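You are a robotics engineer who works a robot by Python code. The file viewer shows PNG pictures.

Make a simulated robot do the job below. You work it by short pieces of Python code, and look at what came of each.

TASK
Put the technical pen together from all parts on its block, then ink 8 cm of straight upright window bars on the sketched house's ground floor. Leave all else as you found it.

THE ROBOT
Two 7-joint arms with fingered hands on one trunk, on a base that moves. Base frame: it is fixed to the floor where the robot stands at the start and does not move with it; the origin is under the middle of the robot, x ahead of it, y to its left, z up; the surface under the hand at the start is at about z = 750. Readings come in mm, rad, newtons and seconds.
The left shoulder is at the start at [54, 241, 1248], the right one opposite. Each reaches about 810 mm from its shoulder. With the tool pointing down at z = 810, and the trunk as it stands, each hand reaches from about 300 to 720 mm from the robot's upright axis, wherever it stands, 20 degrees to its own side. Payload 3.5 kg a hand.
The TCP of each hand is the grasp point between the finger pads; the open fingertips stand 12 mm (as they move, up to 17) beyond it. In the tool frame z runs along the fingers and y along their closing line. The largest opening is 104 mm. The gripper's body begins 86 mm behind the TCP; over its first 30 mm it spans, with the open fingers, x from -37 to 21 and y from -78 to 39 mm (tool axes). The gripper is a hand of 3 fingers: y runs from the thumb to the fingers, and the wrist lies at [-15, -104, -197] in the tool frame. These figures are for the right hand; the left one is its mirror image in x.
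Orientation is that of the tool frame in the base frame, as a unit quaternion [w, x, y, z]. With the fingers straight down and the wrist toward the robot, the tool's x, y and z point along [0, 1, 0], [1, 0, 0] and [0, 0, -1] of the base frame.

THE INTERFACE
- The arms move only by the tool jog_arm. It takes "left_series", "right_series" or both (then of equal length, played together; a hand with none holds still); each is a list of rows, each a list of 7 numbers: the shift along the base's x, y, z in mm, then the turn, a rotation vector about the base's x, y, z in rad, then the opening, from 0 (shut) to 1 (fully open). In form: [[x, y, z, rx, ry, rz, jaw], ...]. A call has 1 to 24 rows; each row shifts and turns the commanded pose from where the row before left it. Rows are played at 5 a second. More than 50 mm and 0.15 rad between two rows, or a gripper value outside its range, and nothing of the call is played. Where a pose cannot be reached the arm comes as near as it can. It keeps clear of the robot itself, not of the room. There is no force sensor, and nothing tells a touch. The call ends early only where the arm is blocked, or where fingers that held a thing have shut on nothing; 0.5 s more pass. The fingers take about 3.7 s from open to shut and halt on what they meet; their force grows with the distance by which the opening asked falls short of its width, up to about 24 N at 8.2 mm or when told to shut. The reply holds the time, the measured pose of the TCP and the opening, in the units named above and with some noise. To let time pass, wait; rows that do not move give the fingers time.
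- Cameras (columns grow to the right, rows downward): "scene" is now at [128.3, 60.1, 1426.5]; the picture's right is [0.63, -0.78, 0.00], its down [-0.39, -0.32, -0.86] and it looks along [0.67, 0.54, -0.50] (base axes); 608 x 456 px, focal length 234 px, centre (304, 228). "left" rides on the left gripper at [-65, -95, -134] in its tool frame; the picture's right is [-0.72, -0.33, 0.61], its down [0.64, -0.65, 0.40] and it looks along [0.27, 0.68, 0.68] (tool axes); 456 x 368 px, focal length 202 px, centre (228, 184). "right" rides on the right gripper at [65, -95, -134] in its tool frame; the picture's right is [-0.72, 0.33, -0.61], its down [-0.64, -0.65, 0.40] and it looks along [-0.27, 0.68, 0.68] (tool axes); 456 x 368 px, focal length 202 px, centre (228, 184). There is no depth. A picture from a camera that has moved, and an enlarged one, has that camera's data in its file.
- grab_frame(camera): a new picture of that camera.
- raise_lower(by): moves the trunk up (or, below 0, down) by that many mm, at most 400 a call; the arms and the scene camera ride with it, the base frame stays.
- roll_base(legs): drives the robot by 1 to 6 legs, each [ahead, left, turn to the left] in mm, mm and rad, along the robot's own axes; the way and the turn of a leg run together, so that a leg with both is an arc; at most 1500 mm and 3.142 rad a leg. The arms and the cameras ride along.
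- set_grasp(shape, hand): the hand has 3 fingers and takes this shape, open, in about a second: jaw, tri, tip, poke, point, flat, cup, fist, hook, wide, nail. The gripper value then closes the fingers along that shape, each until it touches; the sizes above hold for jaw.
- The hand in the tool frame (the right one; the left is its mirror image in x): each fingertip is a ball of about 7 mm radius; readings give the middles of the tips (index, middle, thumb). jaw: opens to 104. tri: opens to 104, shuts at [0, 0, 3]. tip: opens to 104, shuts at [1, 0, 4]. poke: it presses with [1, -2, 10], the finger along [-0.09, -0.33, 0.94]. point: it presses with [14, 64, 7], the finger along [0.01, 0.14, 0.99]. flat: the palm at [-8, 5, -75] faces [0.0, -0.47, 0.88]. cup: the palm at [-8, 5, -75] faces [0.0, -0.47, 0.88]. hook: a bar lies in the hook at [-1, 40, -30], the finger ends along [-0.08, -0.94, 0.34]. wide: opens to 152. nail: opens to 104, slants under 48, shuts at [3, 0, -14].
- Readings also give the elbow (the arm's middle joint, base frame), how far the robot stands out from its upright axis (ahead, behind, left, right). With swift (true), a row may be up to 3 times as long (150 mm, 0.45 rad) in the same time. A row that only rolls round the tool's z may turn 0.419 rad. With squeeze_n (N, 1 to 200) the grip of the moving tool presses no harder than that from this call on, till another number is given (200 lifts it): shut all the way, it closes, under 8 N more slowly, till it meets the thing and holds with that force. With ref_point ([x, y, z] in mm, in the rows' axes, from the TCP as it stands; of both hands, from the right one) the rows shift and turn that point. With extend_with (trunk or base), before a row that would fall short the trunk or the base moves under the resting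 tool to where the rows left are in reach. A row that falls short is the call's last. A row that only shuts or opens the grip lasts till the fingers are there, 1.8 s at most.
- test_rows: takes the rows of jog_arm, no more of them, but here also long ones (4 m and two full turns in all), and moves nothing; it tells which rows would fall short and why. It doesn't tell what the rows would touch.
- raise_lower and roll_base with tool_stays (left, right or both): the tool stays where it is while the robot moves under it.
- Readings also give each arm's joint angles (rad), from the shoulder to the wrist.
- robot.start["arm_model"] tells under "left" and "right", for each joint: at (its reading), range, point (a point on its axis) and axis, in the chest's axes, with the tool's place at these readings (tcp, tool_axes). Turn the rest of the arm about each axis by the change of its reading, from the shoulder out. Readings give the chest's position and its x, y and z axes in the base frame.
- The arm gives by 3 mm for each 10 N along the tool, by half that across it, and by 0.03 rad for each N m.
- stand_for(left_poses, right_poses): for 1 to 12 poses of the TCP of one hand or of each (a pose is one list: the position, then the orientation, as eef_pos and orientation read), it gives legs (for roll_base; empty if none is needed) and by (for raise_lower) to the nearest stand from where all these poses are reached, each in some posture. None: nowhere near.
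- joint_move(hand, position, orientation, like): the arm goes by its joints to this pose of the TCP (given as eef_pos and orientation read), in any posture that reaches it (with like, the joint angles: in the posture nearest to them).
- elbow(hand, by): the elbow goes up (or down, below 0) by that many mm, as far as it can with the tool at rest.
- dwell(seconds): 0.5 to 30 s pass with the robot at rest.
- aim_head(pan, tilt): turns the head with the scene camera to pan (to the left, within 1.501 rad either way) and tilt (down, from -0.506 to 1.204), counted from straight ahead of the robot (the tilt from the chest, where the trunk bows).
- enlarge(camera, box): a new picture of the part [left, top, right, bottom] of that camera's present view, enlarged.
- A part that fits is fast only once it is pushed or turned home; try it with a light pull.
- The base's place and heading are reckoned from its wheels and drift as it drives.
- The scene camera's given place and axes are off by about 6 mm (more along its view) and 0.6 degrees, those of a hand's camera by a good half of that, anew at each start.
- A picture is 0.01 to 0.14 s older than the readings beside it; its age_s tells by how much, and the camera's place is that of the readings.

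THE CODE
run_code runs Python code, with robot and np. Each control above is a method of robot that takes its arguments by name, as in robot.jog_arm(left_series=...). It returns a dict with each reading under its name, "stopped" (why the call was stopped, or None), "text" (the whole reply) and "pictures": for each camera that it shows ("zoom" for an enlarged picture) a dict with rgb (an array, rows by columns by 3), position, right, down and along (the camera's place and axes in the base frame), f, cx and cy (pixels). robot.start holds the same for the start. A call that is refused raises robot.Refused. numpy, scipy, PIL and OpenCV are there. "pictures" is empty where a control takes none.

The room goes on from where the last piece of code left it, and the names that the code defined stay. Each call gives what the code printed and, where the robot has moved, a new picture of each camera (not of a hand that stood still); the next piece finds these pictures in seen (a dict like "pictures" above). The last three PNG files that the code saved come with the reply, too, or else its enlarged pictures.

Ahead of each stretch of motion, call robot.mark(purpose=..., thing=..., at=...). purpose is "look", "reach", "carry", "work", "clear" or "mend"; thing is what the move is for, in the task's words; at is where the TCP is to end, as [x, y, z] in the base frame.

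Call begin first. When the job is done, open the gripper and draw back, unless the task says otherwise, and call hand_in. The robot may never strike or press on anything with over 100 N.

Request:
begin()

```text
The code runs in /workdir/runs/start0.
time: 0.0
left_eef_pos: [335.0, 341.6, 942.5]
left_orientation: [0.0, 0.707, 0.707, 0.0]
left_grip_width: 103.6
left_shape: jaw
left_fingertips: [[-6.0, 58.2, 3.1], [11.1, 59.6, 4.4], [-1.0, -59.8, 2.0]]
left_joint angles: [-0.363, 0.791, 0.323, 2.505, 0.641, -1.382, 0.463]
left_elbow: [-9.9, 460.5, 1051.5]
right_eef_pos: [570.7, -93.2, 973.7]
right_orientation: [0.0, 0.707, 0.707, 0.0]
right_grip_width: 103.8
right_shape: jaw
right_fingertips: [[6.2, 58.2, 3.5], [-10.8, 58.4, 4.5], [0.1, -58.8, 1.5]]
right_joint angles: [0.88, 0.197, -0.693, 1.634, 0.239, -1.613, 0.691]
right_elbow: [278.3, -281.0, 1049.8]
trunk travel left (down, up): [-344.0, 410.0]
robot x, y, heading: [-0.2, -2.3, 0.005]
stands out: [646.0, 240.0, 538.0, 351.0]
chest position: [33.8, -0.0, 1249.6]
chest axes: [[0.9955, 0.0, -0.0951], [0.0, 1.0, 0.0], [0.0951, 0.0, 0.9955]]
head pan, tilt: [0.682, 0.529]
at 0 s; pictures: scene, right, left
```

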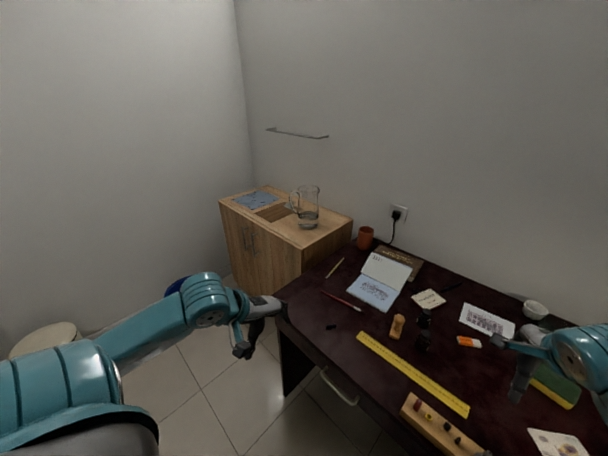

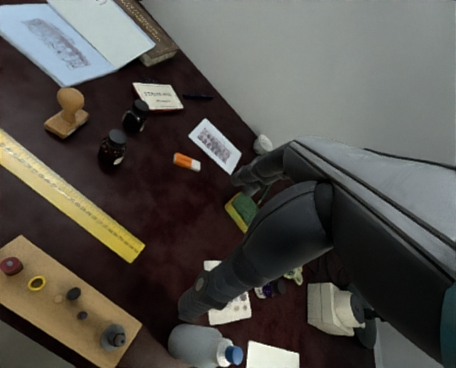

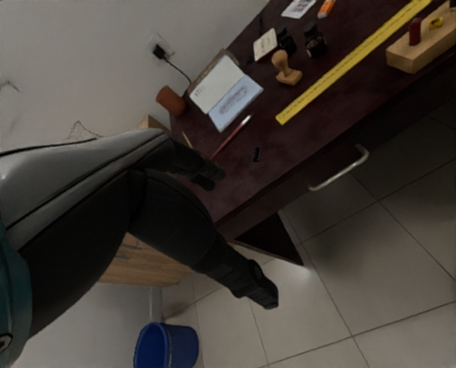

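```python
robot.mark(purpose="look", thing="desk with pen block and sketch", at=[570.7,-93.2,973.7])
r=robot.aim_head(pan=-0.05, tilt=0.85)
print(r['text'])
print(robot.start.keys()); print(robot.start['arm_model'])
```

```text
time: 1.5
left_eef_pos: [335.0, 341.6, 942.5]
left_orientation: [0.0, 0.707, 0.707, 0.0]
left_grip_width: 103.6
left_shape: jaw
left_fingertips: [[-6.0, 58.2, 3.1], [11.1, 59.6, 4.4], [-1.0, -59.8, 2.0]]
left_joint angles: [-0.363, 0.791, 0.323, 2.505, 0.641, -1.382, 0.463]
left_elbow: [-9.9, 460.5, 1051.5]
right_eef_pos: [570.7, -93.2, 973.7]
right_orientation: [0.0, 0.707, 0.707, 0.0]
right_grip_width: 103.8
right_shape: jaw
right_fingertips: [[6.2, 58.2, 3.5], [-10.8, 58.4, 4.5], [0.1, -58.8, 1.5]]
right_joint angles: [0.88, 0.197, -0.693, 1.634, 0.239, -1.613, 0.691]
right_elbow: [278.3, -281.0, 1049.8]
trunk travel left (down, up): [-344.0, 410.0]
robot x, y, heading: [-0.2, -2.3, 0.005]
stands out: [646.0, 240.0, 538.0, 351.0]
chest position: [33.8, -0.0, 1249.6]
chest axes: [[0.9955, 0.0, -0.0951], [0.0, 1.0, 0.0], [0.0951, 0.0, 0.9955]]
head pan, tilt: [-0.051, 0.852]
dict_keys(['stopped', 'text', 'time', 'left_eef_pos', 'left_orientation', 'left_grip_width', 'left_shape', 'left_fingertips', 'left_joint angles', 'left_elbow', 'right_eef_pos', 'right_orientation', 'right_grip_width', 'right_shape', 'right_fingertips', 'right_joint angles', 'right_elbow', 'trunk travel left (down, up)', 'robot x, y, heading', 'stands out', 'chest position', 'chest axes', 'head pan, tilt', 'pictures', 'arm_model'])
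{'left': {'at': [-0.3625, 0.79046, 0.32323, 2.5049, 0.64071, -1.38178, 0.46286], 'range': [[-1.15192, 2.96706], [-0.40143, 2.56563], [-2.56563, 2.56563], [0.03491, 2.51327], [-2.86234, 2.86234], [-2.00713, 2.00713], [-3.00197, 3.00197]], 'point': [[20.0, 173.5, 0.0], [20.0, 240.5, 0.0], [-2.6, 304.8, -59.5], [-27.5, 461.3, -202.0], [59.7, 439.5, -175.6], [206.4, 356.5, -89.6], [243.6, 356.5, -130.2]], 'axis': [[0.0, -1.0, 0.0], [0.935, 0.0, -0.3546], [0.2495, -0.7107, 0.6578], [0.058, -0.6671, -0.7427], [-0.7753, 0.4386, -0.4545], [-0.3295, -0.8948, -0.3014], [-0.675, 0.0, 0.7378]], 'slides': [False, False, False, False, False, False, False], 'tcp': [329.2, 341.4, -276.0], 'tool_axes': [[0.0001, 1.0, 0.0001], [0.9955, -0.0001, 0.0951], [0.0951, 0.0001, -0.9955]]}, 'right': {'at': [0.87895, 0.19687, -0.69307, 1.63328, 0.23946, -1.61356, 0.69167], 'range': [[-1.15192, 2.96706], [-0.40143, 2.56563], [-2.56563, 2.56563], [0.03491, 2.51327], [-2.86234, 2.86234], [-2.00713, 2.00713], [-3.00197, 3.00197]], 'point': [[20.0, -173.5, 0.0], [20.0, -240.5, 0.0], [88.3, -258.2, -56.6], [264.6, -281.5, -174.0], [335.3, -229.2, -141.9], [437.3, -108.5, -37.7], [474.4, -108.5, -78.3]], 'axis': [[0.0, -1.0, 0.0], [-0.638, 0.0, -0.77], [0.7552, -0.1956, -0.6257], [0.2918, -0.7544, 0.588], [0.5388, 0.6376, 0.5506], [0.4709, -0.7699, 0.4307], [0.6749, 0.0, -0.7379]], 'slides': [False, False, False, False, False, False, False], 'tcp': [560.0, -93.4, -224.2], 'tool_axes': [[-0.0003, 1.0, -0.0003], [0.9955, 0.0003, 0.0949], [0.0949, -0.0003, -0.9955]]}}
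at 1 s; pictures: scene
```

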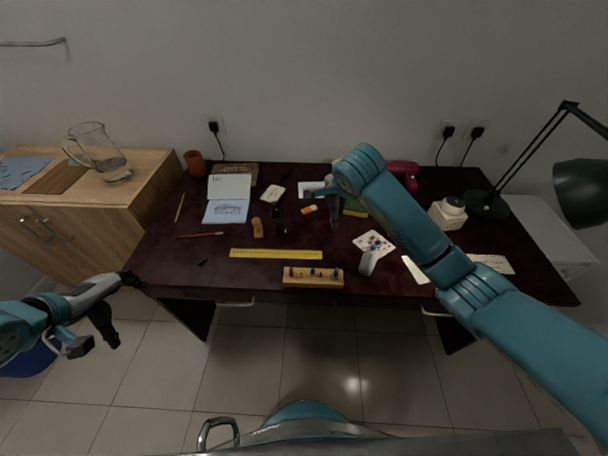

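```python
from PIL import Image
Z={}
def zoom(cam,box,name):
    r=robot.enlarge(camera=cam,box=box)
    p=r['pictures']['zoom']; Z[name]=p
    Image.fromarray(p['rgb']).save(name+'.png')
    print(name,p['rgb'].shape,{k:(np.round(v,4).tolist() if k!='rgb' else 0) for k,v in p.items() if k!='rgb' and not isinstance(v,str)})
    return p
zoom('scene',[270,245,360,305],'block')
zoom('scene',[190,160,290,235],'book')
zoom('right',[0,220,160,368],'blockr')
```

```text
block (456, 608, 3) {'position': [136.1, -4.2, 1397.6], 'right': [-0.0513, -0.9987, 0.0], 'down': [-0.7509, 0.0386, -0.6593], 'along': [0.6584, -0.0338, -0.7519], 'f': 1578.6, 'cx': 229.7, 'cy': -89.5, 'age_s': 0.029}
book (456, 608, 3) {'position': [136.1, -4.2, 1397.6], 'right': [-0.0513, -0.9987, 0.0], 'down': [-0.7509, 0.0386, -0.6593], 'along': [0.6584, -0.0338, -0.7519], 'f': 1420.8, 'cx': 693.1, 'cy': 413.4, 'age_s': 0.029}
blockr (368, 456, 3) {'position': [475.3, -30.3, 1107.4], 'right': [0.3264, -0.7192, 0.6133], 'down': [-0.652, -0.641, -0.4049], 'along': [0.6843, -0.2678, -0.6781], 'f': 500.9, 'cx': 566.9, 'cy': -89.5, 'age_s': 0.048}
at 1 s; pictures: block.png, book.png, blockr.png
```

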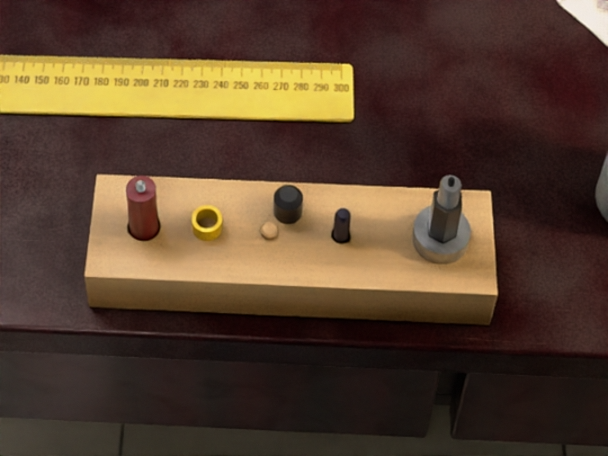

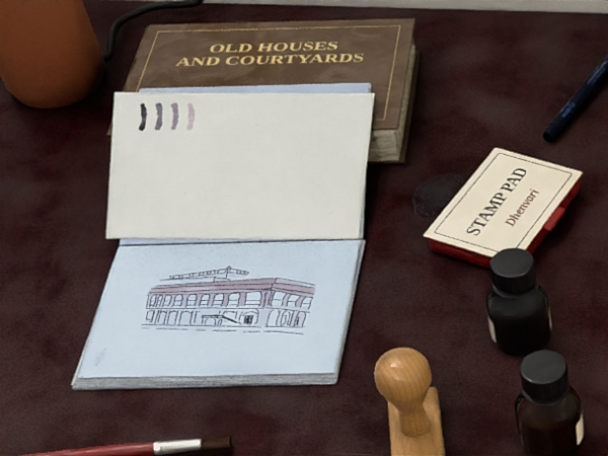

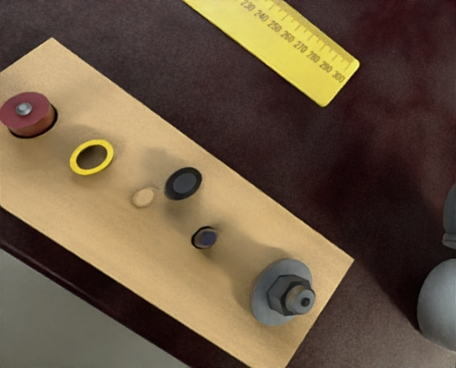

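```python
zoom('left',[380,0,456,80],'blockl')
zoom('scene',[395,240,525,295],'notes')
zoom('scene',[200,192,256,230],'sketch')
```

```text
blockl (368, 456, 3) {'position': [240.4, 276.2, 1078.8], 'right': [-0.3268, -0.7186, -0.6138], 'down': [-0.6531, 0.6412, -0.403], 'along': [0.6832, 0.2691, -0.6789], 'f': 926.7, 'cx': -592.8, 'cy': 846.4, 'age_s': 0.023}
notes (456, 608, 3) {'position': [136.1, -4.2, 1397.6], 'right': [-0.0513, -0.9987, 0.0], 'down': [-0.7509, 0.0386, -0.6593], 'along': [0.6584, -0.0338, -0.7519], 'f': 1092.9, 'cx': -425.6, 'cy': 43.3, 'age_s': 0.029}
sketch (456, 608, 3) {'position': [136.1, -4.2, 1397.6], 'right': [-0.0513, -0.9987, 0.0], 'down': [-0.7509, 0.0386, -0.6593], 'along': [0.6584, -0.0338, -0.7519], 'f': 2537.1, 'cx': 1129.1, 'cy': 412.6, 'age_s': 0.029}
at 1 s; pictures: blockl.png, notes.png, sketch.png
```

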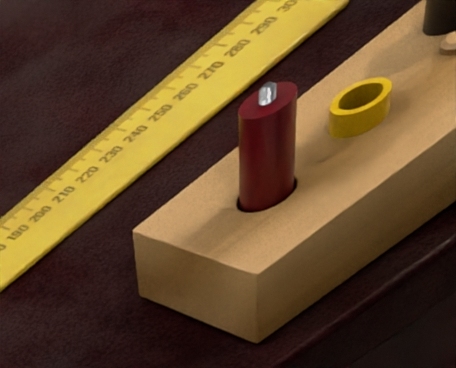

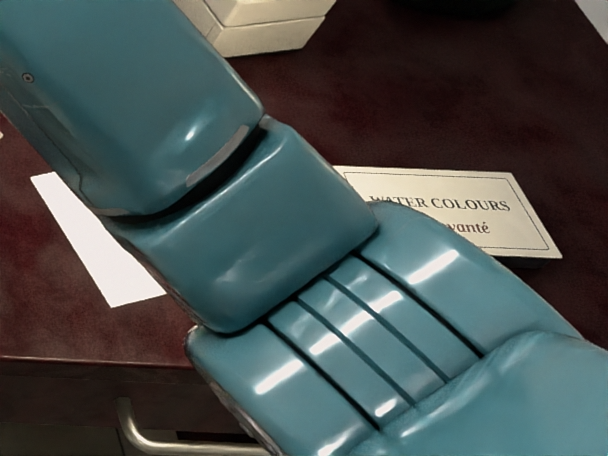

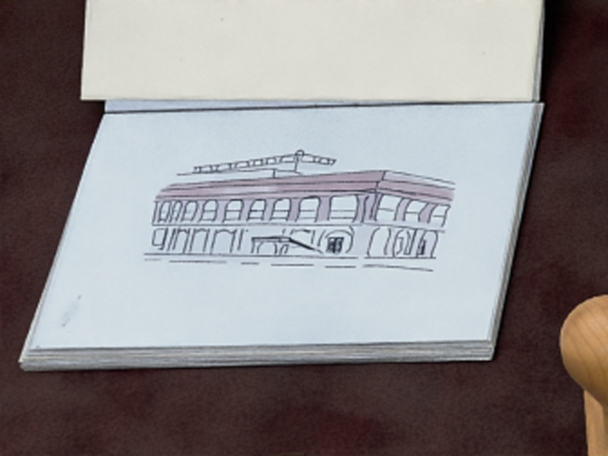

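```python
zoom('scene',[282,262,318,289],'b1')
zoom('scene',[310,262,346,289],'b2')
zoom('right',[50,275,140,360],'b3')
```

```text
b1 (456, 608, 3) {'position': [136.1, -4.2, 1397.6], 'right': [-0.0513, -0.9987, 0.0], 'down': [-0.7509, 0.0386, -0.6593], 'along': [0.6584, -0.0338, -0.7519], 'f': 3738.9, 'cx': 368.0, 'cy': -532.0, 'age_s': 0.029}
b2 (456, 608, 3) {'position': [136.1, -4.2, 1397.6], 'right': [-0.0513, -0.9987, 0.0], 'down': [-0.7509, 0.0386, -0.6593], 'along': [0.6584, -0.0338, -0.7519], 'f': 3738.9, 'cx': -80.0, 'cy': -532.0, 'age_s': 0.029}
b3 (368, 456, 3) {'position': [475.3, -30.3, 1107.4], 'right': [0.3264, -0.7192, 0.6133], 'down': [-0.652, -0.641, -0.4049], 'along': [0.6843, -0.2678, -0.6781], 'f': 872.2, 'cx': 803.8, 'cy': -394.0, 'age_s': 0.048}
at 1 s; pictures: b1.png, b2.png, b3.png
```

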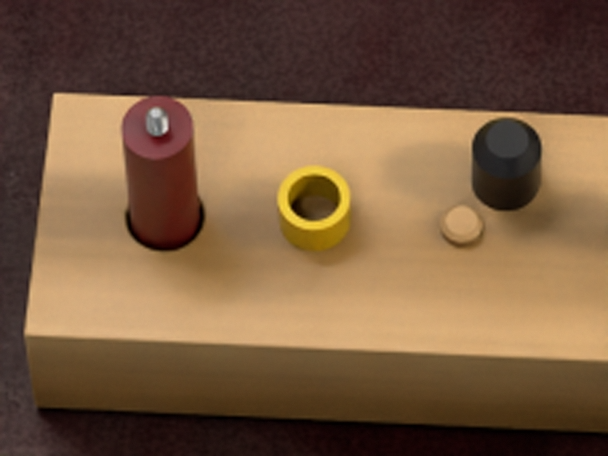

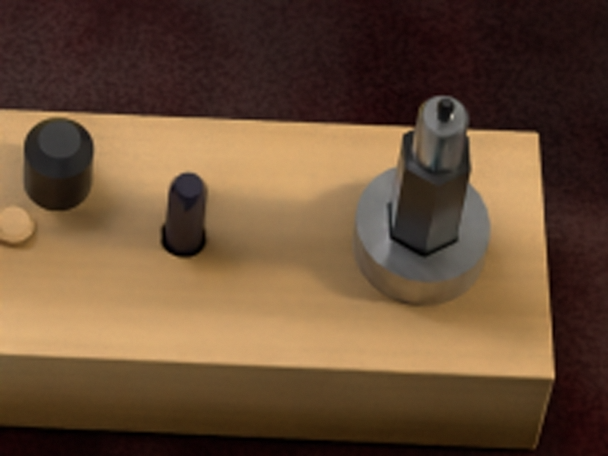

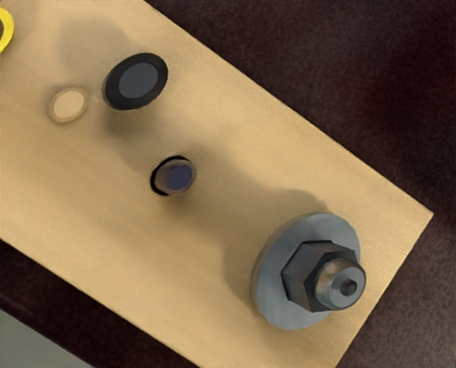

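```python
zoom('scene',[170,222,240,275],'blackthing')
zoom('right',[170,240,330,368],'cardr')
zoom('right',[150,90,270,190],'photo')
```

```text
blackthing (456, 608, 3) {'position': [136.1, -4.2, 1397.6], 'right': [-0.0513, -0.9987, 0.0], 'down': [-0.7509, 0.0386, -0.6593], 'along': [0.6584, -0.0338, -0.7519], 'f': 2010.5, 'cx': 1155.8, 'cy': 51.6, 'age_s': 0.029}
cardr (368, 456, 3) {'position': [475.3, -30.3, 1107.4], 'right': [0.3264, -0.7192, 0.6133], 'down': [-0.652, -0.641, -0.4049], 'along': [0.6843, -0.2678, -0.6781], 'f': 574.2, 'cx': 165.3, 'cy': -156.4, 'age_s': 0.048}
photo (368, 456, 3) {'position': [475.3, -30.3, 1107.4], 'right': [0.3264, -0.7192, 0.6133], 'down': [-0.652, -0.641, -0.4049], 'along': [0.6843, -0.2678, -0.6781], 'f': 741.4, 'cx': 294.2, 'cy': 345.9, 'age_s': 0.048}
at 1 s; pictures: blackthing.png, cardr.png, photo.png
```

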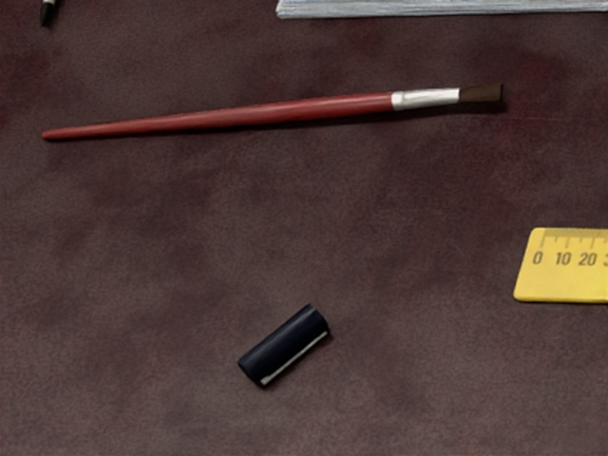

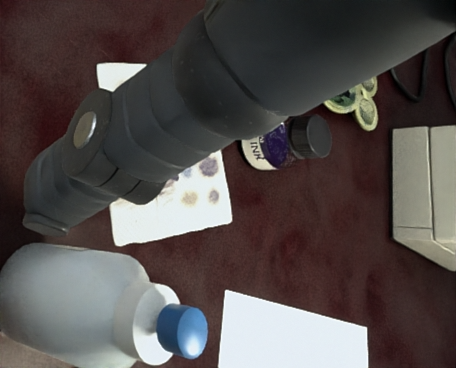

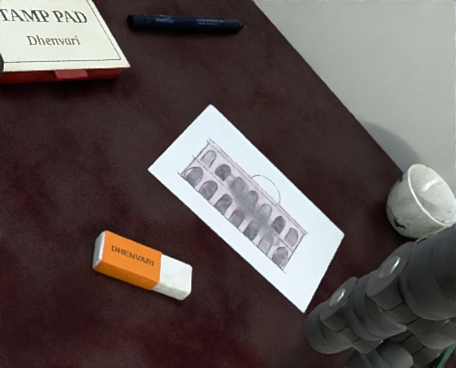

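```python
zoom('right',[183,113,247,179],'photo2')
zoom('right',[10,5,110,90],'sketchr')
zoom('left',[200,70,270,135],'sketchl')
def ray(p,u,v):
    d=np.array(p['along'])+np.array(p['right'])*(u-p['cx'])/p['f']+np.array(p['down'])*(v-p['cy'])/p['f']
    return np.array(p['position'],float),d/np.linalg.norm(d)
def tri(obs):
    A=np.zeros((3,3));b=np.zeros(3);R=[]
    for p,u,v in obs:
        o,d=ray(p,u,v);M=np.eye(3)-np.outer(d,d);A+=M;b+=M@o;R.append((o,M))
    x=np.linalg.solve(A,b)
    return x,[round(float(np.linalg.norm(M@(x-o))),2) for o,M in R]
def onz(p,u,v,z):
    o,d=ray(p,u,v);return o+d*(z-o[2])/d[2]
def proj(p,x):
    d=np.array(x)-np.array(p['position']);z=d@np.array(p['along'])
    return np.array([p['cx']+p['f']*(d@np.array(p['right']))/z,p['cy']+p['f']*(d@np.array(p['down']))/z])
np.set_printoptions(precision=2,suppress=True)
print('barrel stud',tri([(Z['b1'],156,117),(Z['blockr'],24,108),(Z['blockl'],268,88)]))
print('ring top',tri([(Z['b1'],314,198),(Z['blockr'],91.5,157),(Z['blockl'],361,95)]))
print('corner far left',tri([(Z['b1'],53,94),(Z['blockr'],52,38),(Z['blockl'],133,232)]))
print('corner near left',tri([(Z['b1'],26,335),(Z['blockl'],258,274)]))
print('corner near left bottom',tri([(Z['b1'],38,408),(Z['blockl'],257,343)]))
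print('cap top',tri([(Z['b2'],59,141),(Z['b3'],140,78)]))
print('cart top',tri([(Z['b2'],188,185),(Z['b3'],179,176)]))
print('nipple top',tri([(Z['b2'],446,104),(Z['b3'],349,289)]))
print('corner far right',tri([(Z['b2'],539,132),(Z['b3'],433,213)]))
```

```text
photo2 (368, 456, 3) {'position': [475.3, -30.3, 1107.4], 'right': [0.3264, -0.7192, 0.6133], 'down': [-0.652, -0.641, -0.4049], 'along': [0.6843, -0.2678, -0.6781], 'f': 1123.3, 'cx': 300.5, 'cy': 395.9, 'age_s': 0.048}
sketchr (368, 456, 3) {'position': [475.3, -30.3, 1107.4], 'right': [0.3264, -0.7192, 0.6133], 'down': [-0.652, -0.641, -0.4049], 'along': [0.6843, -0.2678, -0.6781], 'f': 872.2, 'cx': 955.3, 'cy': 775.0, 'age_s': 0.048}
sketchl (368, 456, 3) {'position': [240.4, 276.2, 1078.8], 'right': [-0.3268, -0.7186, -0.6138], 'down': [-0.6531, 0.6412, -0.403], 'along': [0.6832, 0.2691, -0.6789], 'f': 1140.6, 'cx': 188.4, 'cy': 645.4, 'age_s': 0.023}
barrel stud (array([490.73,  18.12, 822.8 ]), [3.36, 1.64, 3.94])
ring top (array([488.42,  -9.71, 795.83]), [3.16, 1.78, 3.89])
corner far left (array([518.6 ,  39.11, 786.22]), [3.33, 1.86, 3.76])
corner near left (array([471.7 ,  41.81, 782.33]), [2.8, 2.8])
corner near left bottom (array([472.13,  41.49, 753.16]), [2.78, 2.78])
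cap top (array([493.96, -46.79, 800.05]), [1.32, 1.32])
cart top (array([480.67, -69.09, 804.82]), [1.23, 1.23])
nipple top (array([ 476.15, -112.53,  835.89]), [0.71, 0.71])
corner far right (array([ 499.7 , -138.84,  785.36]), [0.83, 0.83])
at 1 s; pictures: photo2.png, sketchr.png, sketchl.png
```

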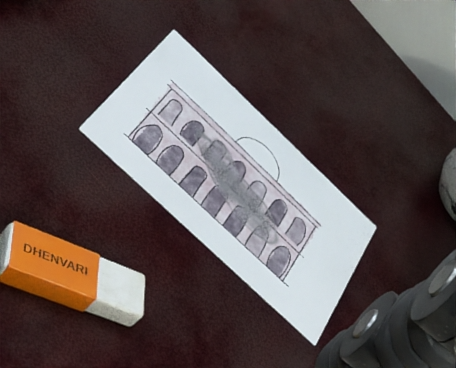

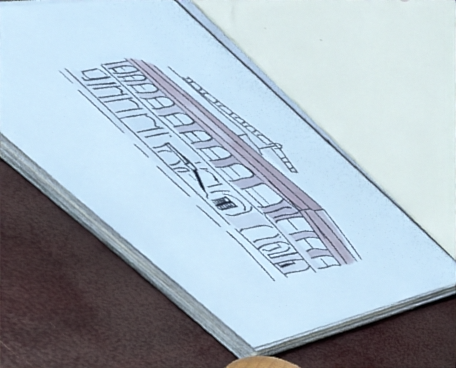

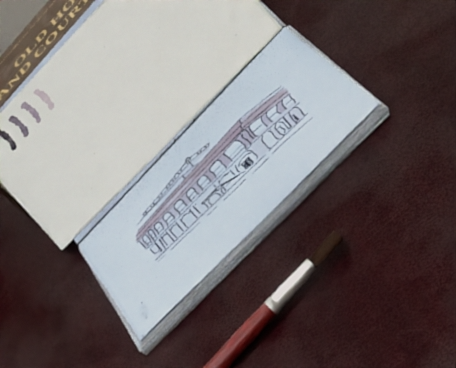

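```python
zoom('scene',[40,255,160,365],'lefthand')
zoom('scene',[295,165,375,240],'righthand')
zoom('right',[160,140,330,330],'rfingers')
print(robot.start['right_eef_pos'],robot.start['right_orientation'],robot.start['pictures']['right']['position'],robot.start['pictures']['right']['right'])
```

```text
lefthand (456, 608, 3) {'position': [136.1, -4.2, 1397.6], 'right': [-0.0513, -0.9987, 0.0], 'down': [-0.7509, 0.0386, -0.6593], 'along': [0.6584, -0.0338, -0.7519], 'f': 968.7, 'cx': 1149.7, 'cy': -111.9, 'age_s': 0.029}
righthand (456, 608, 3) {'position': [136.1, -4.2, 1397.6], 'right': [-0.0513, -0.9987, 0.0], 'down': [-0.7509, 0.0386, -0.6593], 'along': [0.6584, -0.0338, -0.7519], 'f': 1420.8, 'cx': 115.5, 'cy': 383.0, 'age_s': 0.029}
rfingers (368, 456, 3) {'position': [475.3, -30.3, 1107.4], 'right': [0.3264, -0.7192, 0.6133], 'down': [-0.652, -0.641, -0.4049], 'along': [0.6843, -0.2678, -0.6781], 'f': 390.2, 'cx': 195.1, 'cy': 85.2, 'age_s': 0.048}
[570.7, -93.2, 973.7] [0.0, 0.707, 0.707, 0.0] [ 475.3  -30.3 1107.4] [ 0.33 -0.72  0.61]
at 1 s; pictures: lefthand.png, righthand.png, rfingers.png
```

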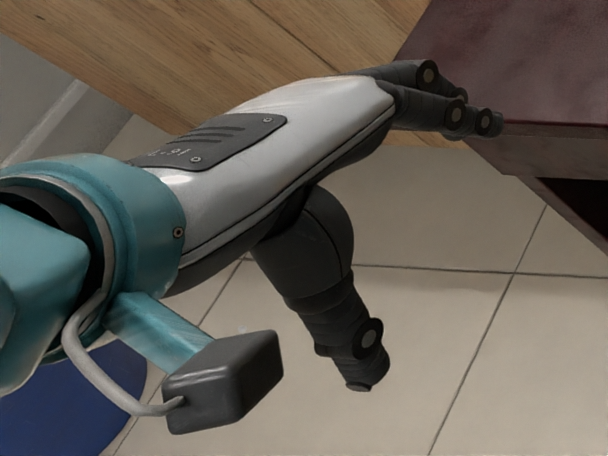

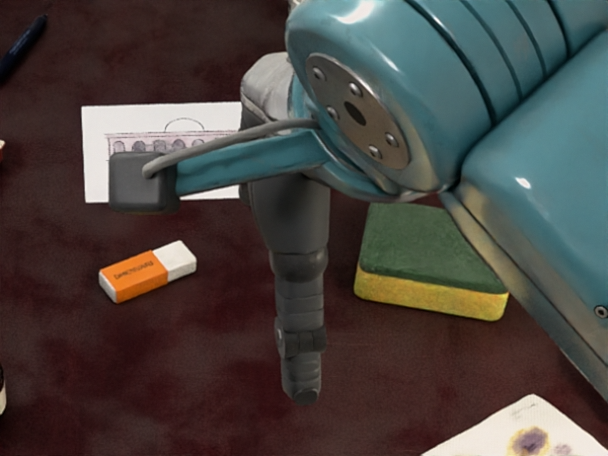

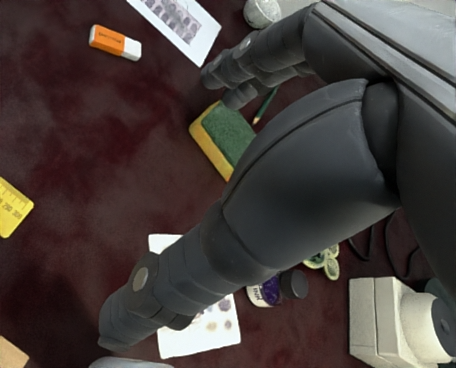

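```python
zoom('scene',[335,220,415,285],'bottle')
zoom('scene',[235,195,305,250],'stamp')
zoom('scene',[215,155,395,300],'mid')
for n,(u,v) in dict(NL=(20,362),NR=(491,357)).items(): print(n,onz(Z['sketch'],u,v,750))
print('page NR',tri([(Z['sketch'],492,341),(Z['sketchr'],250,347),(Z['sketchl'],385,104)]))
print('page NL',tri([(Z['sketch'],23,349),(Z['sketchl'],138,344)]))
print('page FR',tri([(Z['sketch'],541,103),(Z['sketchl'],289,26)]))
print('dark win',tri([(Z['sketch'],335,245),(Z['sketchr'],222,203),(Z['sketchl'],247,164)]))
```

```text
bottle (456, 608, 3) {'position': [136.1, -4.2, 1397.6], 'right': [-0.0513, -0.9987, 0.0], 'down': [-0.7509, 0.0386, -0.6593], 'along': [0.6584, -0.0338, -0.7519], 'f': 1639.4, 'cx': -194.1, 'cy': 56.1, 'age_s': 0.029}
stamp (456, 608, 3) {'position': [136.1, -4.2, 1397.6], 'right': [-0.0513, -0.9987, 0.0], 'down': [-0.7509, 0.0386, -0.6593], 'along': [0.6584, -0.0338, -0.7519], 'f': 1937.4, 'cx': 585.9, 'cy': 273.6, 'age_s': 0.029}
mid (456, 608, 3) {'position': [136.1, -4.2, 1397.6], 'right': [-0.0513, -0.9987, 0.0], 'down': [-0.7509, 0.0386, -0.6593], 'along': [0.6584, -0.0338, -0.7519], 'f': 734.9, 'cx': 300.9, 'cy': 229.6, 'age_s': 0.029}
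NL [746.05 348.21 750.  ]
NR [740.06 185.95 750.  ]
page NR (array([737.2 , 188.67, 762.74]), [5.72, 2.81, 3.23])
page NL (array([752.23, 350.78, 754.31]), [4.35, 4.35])
page FR (array([871.83, 184.25, 753.46]), [4.09, 4.09])
dark win (array([788.25, 249.97, 761.8 ]), [5.8, 2.01, 4.51])
at 1 s; pictures: bottle.png, stamp.png, mid.png
```

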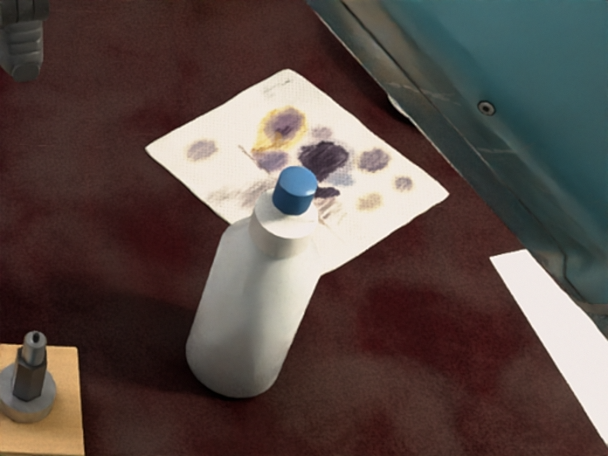

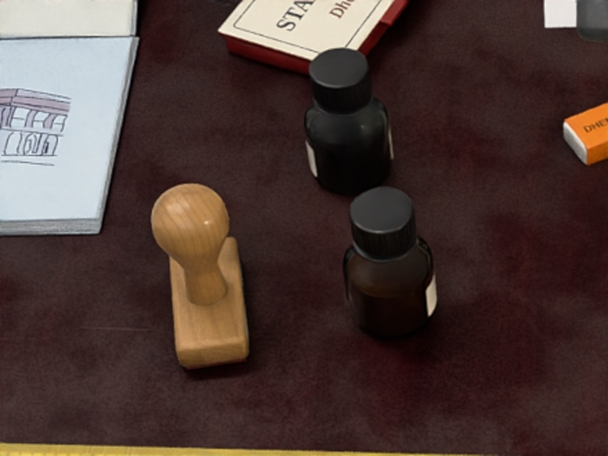

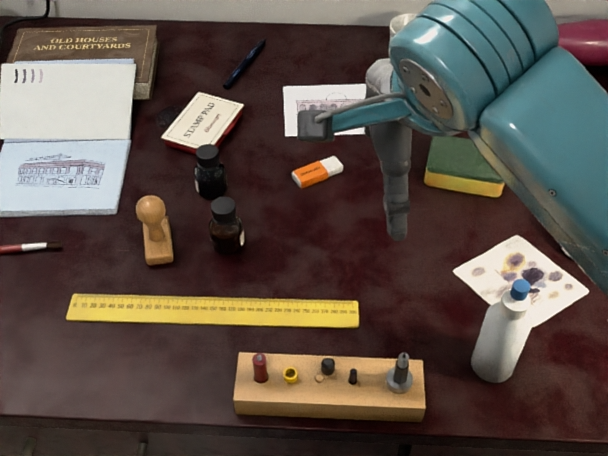

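```python
import time, cv2, pickle
from scipy.spatial.transform import Rotation as Rot
def z6(cam,u,v,k=6):
    W,H=(608,456) if cam=='scene' else (456,368)
    w,h=W/k,H/k
    l=int(round(np.clip(u-w/2,0,W-w)));t=int(round(np.clip(v-h/2,0,H-h)))
    r=robot.enlarge(camera=cam,box=[l,t,int(l+w),int(t+h)])
    return r['pictures']['zoom']
t=time.time()
p=z6('right',110,335);print(time.time()-t,{k:v for k,v in p.items() if k!='rgb'})
g=robot.grab_frame(camera='right');print(g['text']);print({k:v for k,v in g['pictures']['right'].items() if k!='rgb'})
Image.fromarray(p['rgb']).resize((912,736),Image.BICUBIC).save('a.png')
```

```text
5.455907344818115 {'position': array([ 475.3,  -30.3, 1107.4]), 'right': array([ 0.33, -0.72,  0.61]), 'down': array([-0.65, -0.64, -0.4 ]), 'along': array([ 0.68, -0.27, -0.68]), 'f': 1208.8, 'cx': 936.0, 'cy': -719.0, 'age_s': 0.048}
taken
{'position': array([ 475.3,  -30.3, 1107.4]), 'right': array([ 0.33, -0.72,  0.61]), 'down': array([-0.65, -0.64, -0.4 ]), 'along': array([ 0.68, -0.27, -0.68]), 'f': 201.5, 'cx': 228.0, 'cy': 184.0, 'age_s': 0.048}
at 1 s; pictures: a.png
```

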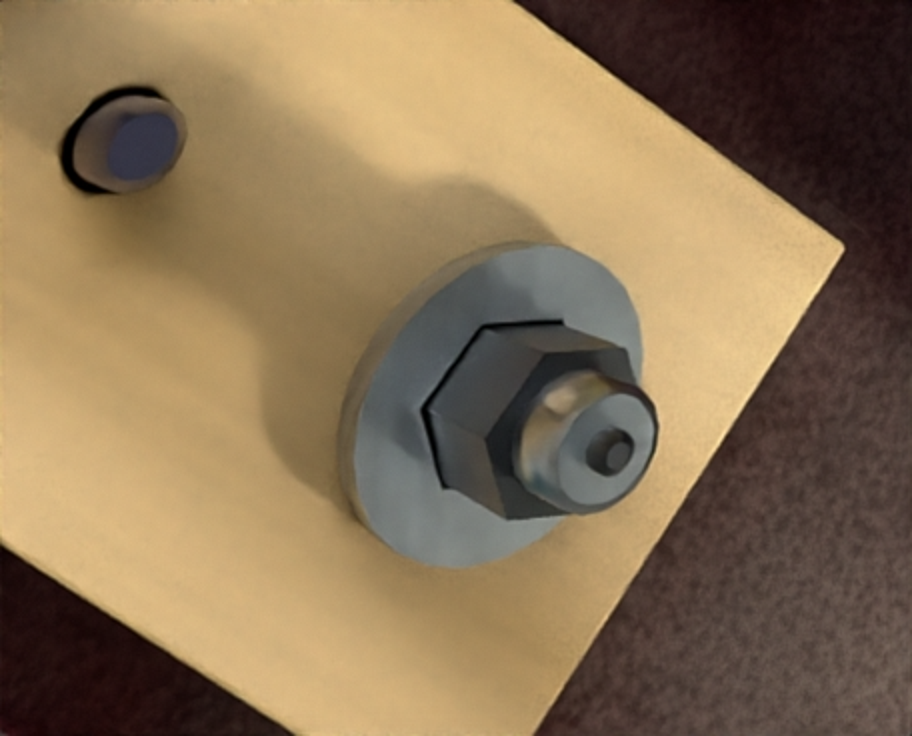

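```python
np.set_printoptions(precision=3,suppress=True)
V={}
def camfull(cam):
    return robot.grab_frame(camera=cam)['pictures'][cam]
def shot(name,cam,X=None,uv=None,k=6,full=None):
    if uv is None:
        uv=proj(full,X)
    p=z6(cam,uv[0],uv[1],k); p=dict(p); p['cam']=cam; V[name]=p
    return p
def sheet(names,fn,cols=2,s=1.0):
    ims=[V[n]['rgb'] if isinstance(n,str) else n for n in names]
    ims=[cv2.resize(i,None,fx=s,fy=s,interpolation=cv2.INTER_CUBIC) for i in ims]
    h=max(i.shape[0] for i in ims);w=max(i.shape[1] for i in ims)
    rows=(len(ims)+cols-1)//cols
    S=np.zeros((rows*h,cols*w,3),np.uint8)
    for k,i in enumerate(ims): S[(k//cols)*h:(k//cols)*h+i.shape[0],(k%cols)*w:(k%cols)*w+i.shape[1]]=i
    Image.fromarray(S).save(fn)
p=dict(p);p['cam']='right';V['r0_nib']=p
shot('r0_mid','right',uv=(66,298))
shot('r0_bar','right',uv=(20,262))
shot('r0_rul','right',uv=(122,240))
shot('r0_thumb','right',uv=(195,305))
shot('r0_fing','right',uv=(250,178))
sheet(['r0_mid','r0_bar','r0_thumb','r0_fing'],'a.png')
print(V['r0_mid']['right'],V['r0_mid']['down'],V['r0_mid']['along'],repr(V['r0_mid']['right'].tolist()))
print(robot.start['right_orientation'],robot.start['right_joint angles'])
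```

```text
[ 0.326 -0.719  0.613] [-0.652 -0.641 -0.405] [ 0.684 -0.268 -0.678] [0.3264, -0.7192, 0.6133]
[0.0, 0.707, 0.707, 0.0] [0.88, 0.197, -0.693, 1.634, 0.239, -1.613, 0.691]
at 1 s; pictures: a.png
```

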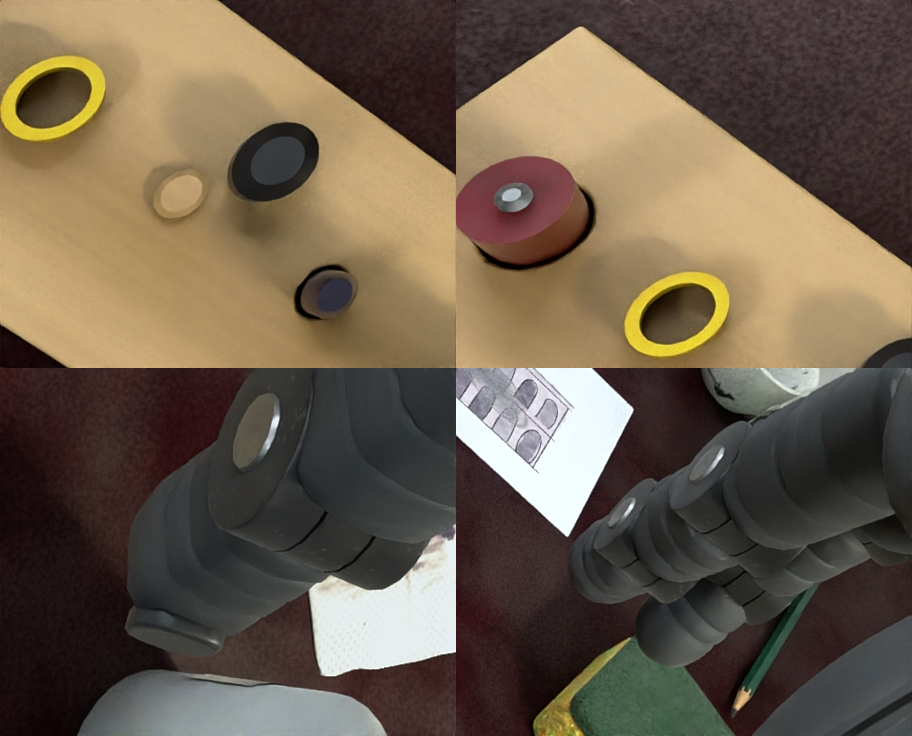

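```python
R0=np.array([[0,1,0],[1,0,0],[0,0,-1.]]).T
def Ryaw(deg): return Rot.from_euler('z',deg,degrees=True).as_matrix()@R0
def q2R(q): return Rot.from_quat([q[1],q[2],q[3],q[0]]).as_matrix()
def R2q(R):
    q=Rot.from_matrix(R).as_quat();return [q[3],q[0],q[1],q[2]]
cmd={'p':np.array(robot.start['right_eef_pos'],float),'R':R0.copy(),'j':1.0}
last=dict(robot.start)
def rows_from(poses,c=None):
    c=c or cmd
    p,R=c['p'],c['R'];rows=[]
    for P,RR,j in poses:
        rows.append([float(x) for x in list(P-p)+list(Rot.from_matrix(RR@R.T).as_rotvec())+[j]]);p,R=P,RR
    return rows
def seg(P,R=None,j=None,n=None,ease=True,frm=None,v=30,w=0.1):
    p0,Ra,j0=frm if frm is not None else (cmd['p'],cmd['R'],cmd['j'])
    P=np.array(P,float);R=Ra if R is None else R;j=j0 if j is None else j
    rv=Rot.from_matrix(R@Ra.T).as_rotvec()
    if n is None: n=max(2,int(np.ceil(max(np.linalg.norm(P-p0)/v,np.linalg.norm(rv)/w)*1.05)))
    out=[]
    for i in range(1,n+1):
        s=i/n; s2=s*s*(3-2*s) if ease else s
        out.append((p0+(P-p0)*s2,Rot.from_rotvec(rv*s2).as_matrix()@Ra,j0+(j-j0)*s))
    return out
def status(r=None):
    r=r or last
    p=np.array(r['right_eef_pos']);R=q2R(r['right_orientation'])
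    print('t',r['time'],'stopped',r['stopped'],'pos',p,'err',p-cmd['p'],'rot err',Rot.from_matrix(R@cmd['R'].T).as_rotvec(),'w',r['right_grip_width'],'tips',np.array(r['right_fingertips']).tolist())
def play(poses,**kw):
    global last
    rows=rows_from(poses)
    r=robot.jog_arm(right_series=rows,**kw)
    last=r
    cmd['p'],cmd['R'],cmd['j']=poses[-1][0].copy(),poses[-1][1].copy(),poses[-1][2]
    status(r)
    if r['stopped']: print(r['text'])
    return r
for sgn in (1,-1):
    poses=[(np.array([476,-112,880.]),Ryaw(0),0.3)]+[(np.array([476,-112,880.]),Ryaw(sgn*a),0.3) for a in range(15,200,15)]
    print(robot.test_rows(right_series=rows_from(poses))['text'])
```

```text
every row is in reach
right fingertips at the last pose, as now bent (base frame): [[421.0, -133.0, 877.0], [416.0, -117.0, 876.0], [533.0, -97.0, 878.0]]
right hand would fall short: row 9, 10, 11, 12, 13, 14 (row 9: joint 6, 7 at its end (1 is at the shoulder); short by 1.0 mm and 0.052 rad; another posture of the arm reaches the last pose; with extend_with the robot looks for a place from which the rows are in reach)
right fingertips at the last pose, as now bent (base frame): [[418.0, -103.0, 877.0], [422.0, -86.0, 876.0], [533.0, -127.0, 878.0]]
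at 1 s; pictures: scene
```

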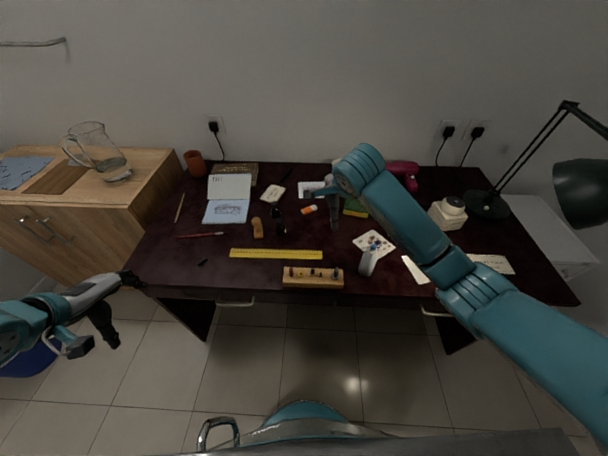

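```python
for n in ('b1','b2'): V['s0_'+n]=dict(Z[n],cam='scene')
for n in V: V[n]['rd']=dict(p=np.array(robot.start['right_eef_pos']),q=robot.start['right_orientation'],tips=np.array(robot.start['right_fingertips']))
PT=dict(nib=[476,-112,815],mid=[486,-57,795],bar=[490,8,803],ring=[488,-10,790])
def shots(tag,cam,d,k=6):
    full=camfull(cam);out=[]
    for n,X in d.items():
        uv=proj(full,X)
        W,H=(608,456) if cam=='scene' else (456,368)
        if not(-10<uv[0]<W+10 and -10<uv[1]<H+10): print('out',n,uv);continue
        p=shot(tag+'_'+n,cam,uv=uv,k=k);out.append(tag+'_'+n)
        p['rd']=dict(p=np.array(last['right_eef_pos']),q=last['right_orientation'],tips=np.array(last['right_fingertips']),cp=cmd['p'].copy(),cR=cmd['R'].copy())
    return out
robot.mark(purpose="reach", thing="yellow ring of the technical pen", at=[488,-8,794])
r=play(seg([518,-38,880],Ryaw(13),0.6,n=7))
print(r['text'])
o=shots('r1','right',{k:PT[k] for k in ('nib','mid','bar')},k=4)
sheet(o,'a.png')
```

```text
t 3.3 stopped None pos [517.1 -38.8 880.2] err [-0.9 -0.8  0.2] rot err [ 0.005 -0.004 -0.   ] w 61.2 tips [[5.8, 36.9, 4.5], [-11.3, 38.8, 4.7], [0.3, -37.3, 2.7]]
time: 3.3
left_eef_pos: [335.1, 341.5, 942.5]
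left_orientation: [0.0, 0.707, 0.707, 0.0]
left_grip_width: 103.6
left_shape: jaw
left_fingertips: [[-6.0, 58.2, 3.1], [11.1, 59.6, 4.4], [-1.0, -59.8, 2.0]]
left_joint angles: [-0.363, 0.791, 0.321, 2.503, 0.639, -1.381, 0.463]
left_elbow: [-14.2, 460.5, 1051.3]
right_eef_pos: [517.1, -38.8, 880.2]
right_orientation: [0.0, 0.623, 0.783, 0.003]
right_grip_width: 61.2
right_shape: jaw
right_fingertips: [[5.8, 36.9, 4.5], [-11.3, 38.8, 4.7], [0.3, -37.3, 2.7]]
right_joint angles: [0.702, 0.211, -0.853, 1.656, 0.206, -1.375, 0.663]
right_elbow: [240.7, -283.2, 1015.9]
right joints allow a turn about the tool's z of: [1.745, -1.92]
trunk travel left (down, up): [-344.0, 410.0]
robot x, y, heading: [-0.2, -2.3, 0.005]
stands out: [590.0, 240.0, 538.0, 352.0]
chest position: [33.0, 0.2, 1249.4]
chest axes: [[0.9955, 0.0, -0.0947], [0.0, 1.0, 0.0], [0.0947, 0.0, 0.9955]]
head pan, tilt: [-0.051, 0.852]
at 3 s; pictures: scene, right, a.png
```

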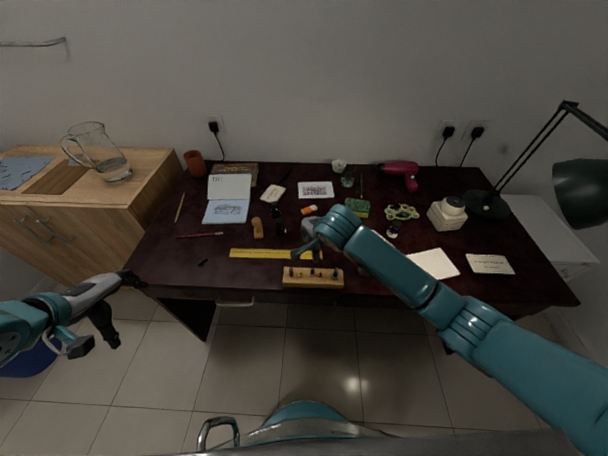

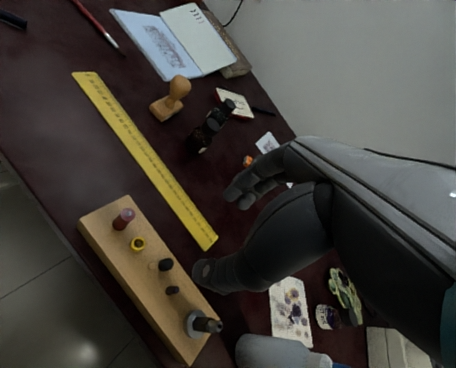

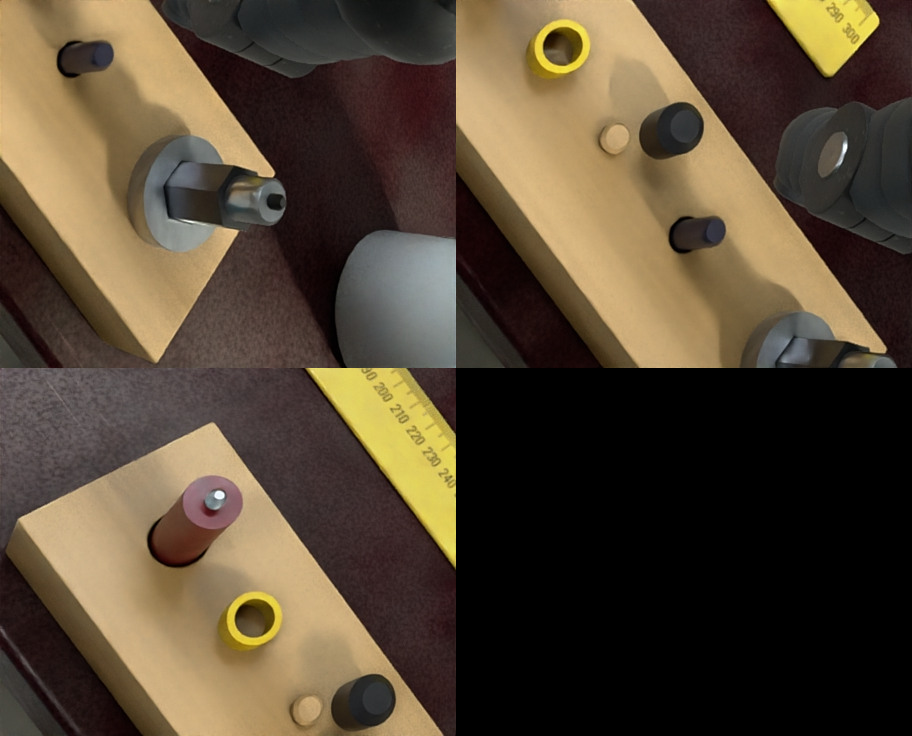

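```python
o=shots('r1z','right',dict(nib=[476,-112,820],bar=[490,12,808],sk=[790,270,760]),k=6)
def px(n,u,v): return (V[n],u,v)
print('ring',tri([px('r0_mid',53,98),px('r1_bar',254,617-368)]))
print('stud',tri([px('r0_bar',512-456,195),px('r1_bar',219,496-368)]))
print('cap',tri([px('r0_mid',278,160),px('r1_mid',684-456,126)]))
print('cart',tri([px('r0_mid',335,293),px('r1_mid',713-456,232)]))
print('nip',tri([px('r0_nib',308.5,227.5),px('r1_nib',281,202)]))
print('FL',tri([px('r0_bar',582-456,27),px('r1_bar',213,423-368)]))
print('FR',tri([px('r0_nib',423,123),px('r1_nib',275,172)]))
sheet(['r1z_nib'],'a.png',cols=1,s=2);sheet(['r1z_bar'],'b.png',cols=1,s=2)
zoom('scene',[400,235,470,290],'paper')
```

```text
ring (array([486.83 ,  -8.955, 795.424]), [0.17, 0.17])
stud (array([489.114,  18.765, 823.577]), [0.1, 0.1])
cap (array([493.505, -45.381, 801.042]), [0.1, 0.1])
cart (array([480.672, -68.231, 803.408]), [0.08, 0.08])
nip (array([ 476.387, -111.748,  836.729]), [0.29, 0.29])
FL (array([516.897,  39.659, 786.059]), [0.12, 0.12])
FR (array([ 499.564, -137.799,  786.14 ]), [0.23, 0.23])
paper (456, 608, 3) {'position': [136.0, -4.2, 1398.2], 'right': [-0.0514, -0.9987, 0.0], 'down': [-0.7509, 0.0387, -0.6592], 'along': [0.6584, -0.0339, -0.7519], 'f': 1937.4, 'cx': -782.1, 'cy': -58.0, 'age_s': 0.045}
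at 3 s; pictures: a.png, b.png, paper.png
```

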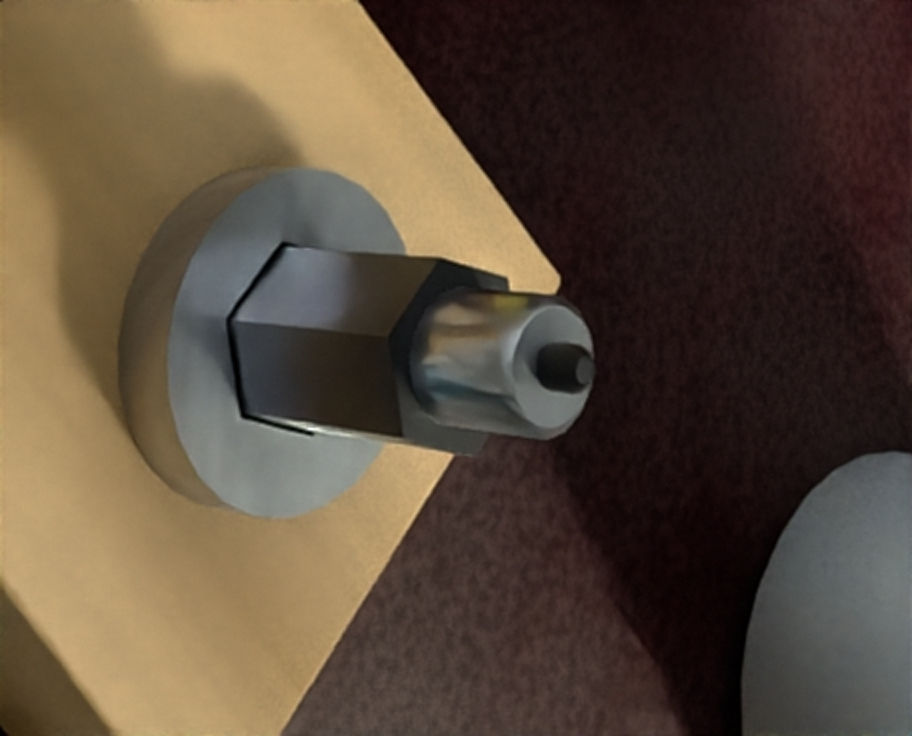

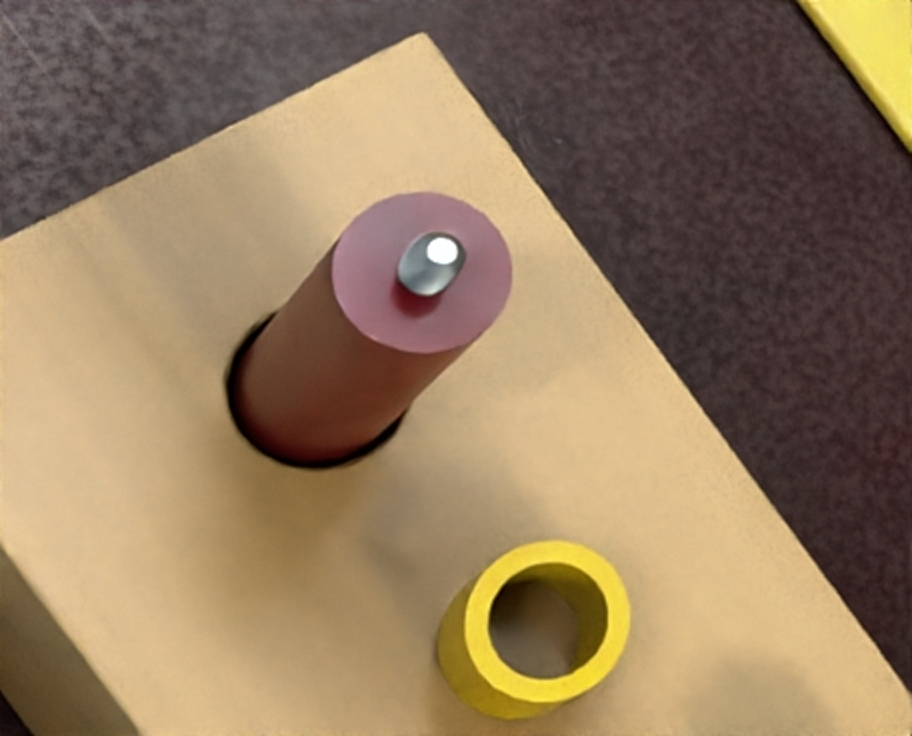

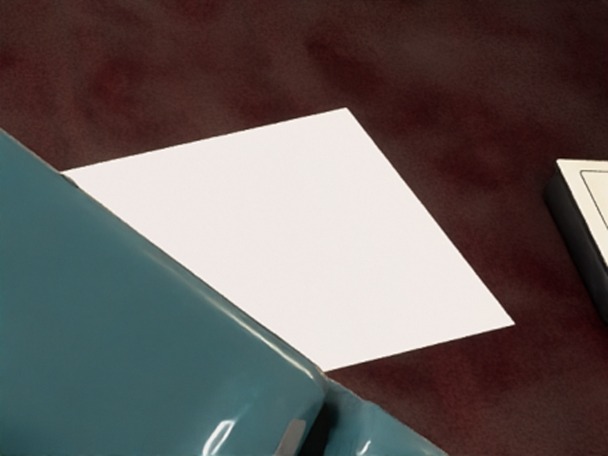

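```python
def Rt(yaw,tilt=0.0):
    # tilt>0 lowers the thumb side
    return Ryaw(yaw)@Rot.from_rotvec([-np.radians(tilt),0,0]).as_matrix()
print(Rt(20,3)@np.array([0,-12,3.]),Rt(20,3)@np.array([0,12,4.25]))
r=play(seg([486.2,-7,828],Rt(22,3),0.28,n=6))
o=shots('r2','right',dict(nib=[476,-112,815],mid=[486,-57,795],bar=[490,12,808],ring=[487,-9,791]),k=6)
o2=shots('r2','right',dict(tcp=cmd['p']),k=4)
o3=shots('s2','scene',dict(ring=[487,-9,810],nib=[476,-100,810]),k=12)
sheet(o,'a.png');sheet(o2,'b.png',cols=1,s=2);sheet(o3,'c.png')
```

```text
[-11.113  -4.045  -3.624] [11.47   4.175 -3.616]
t 5.1 stopped None pos [486.4  -8.3 828.2] err [ 0.2 -1.3  0.2] rot err [-0.003  0.001  0.   ] w 29.0 tips [[5.6, 19.7, 3.2], [-10.9, 20.7, 3.7], [-0.3, -21.9, 2.4]]
at 5 s; pictures: scene, right, a.png, b.png, c.png
```

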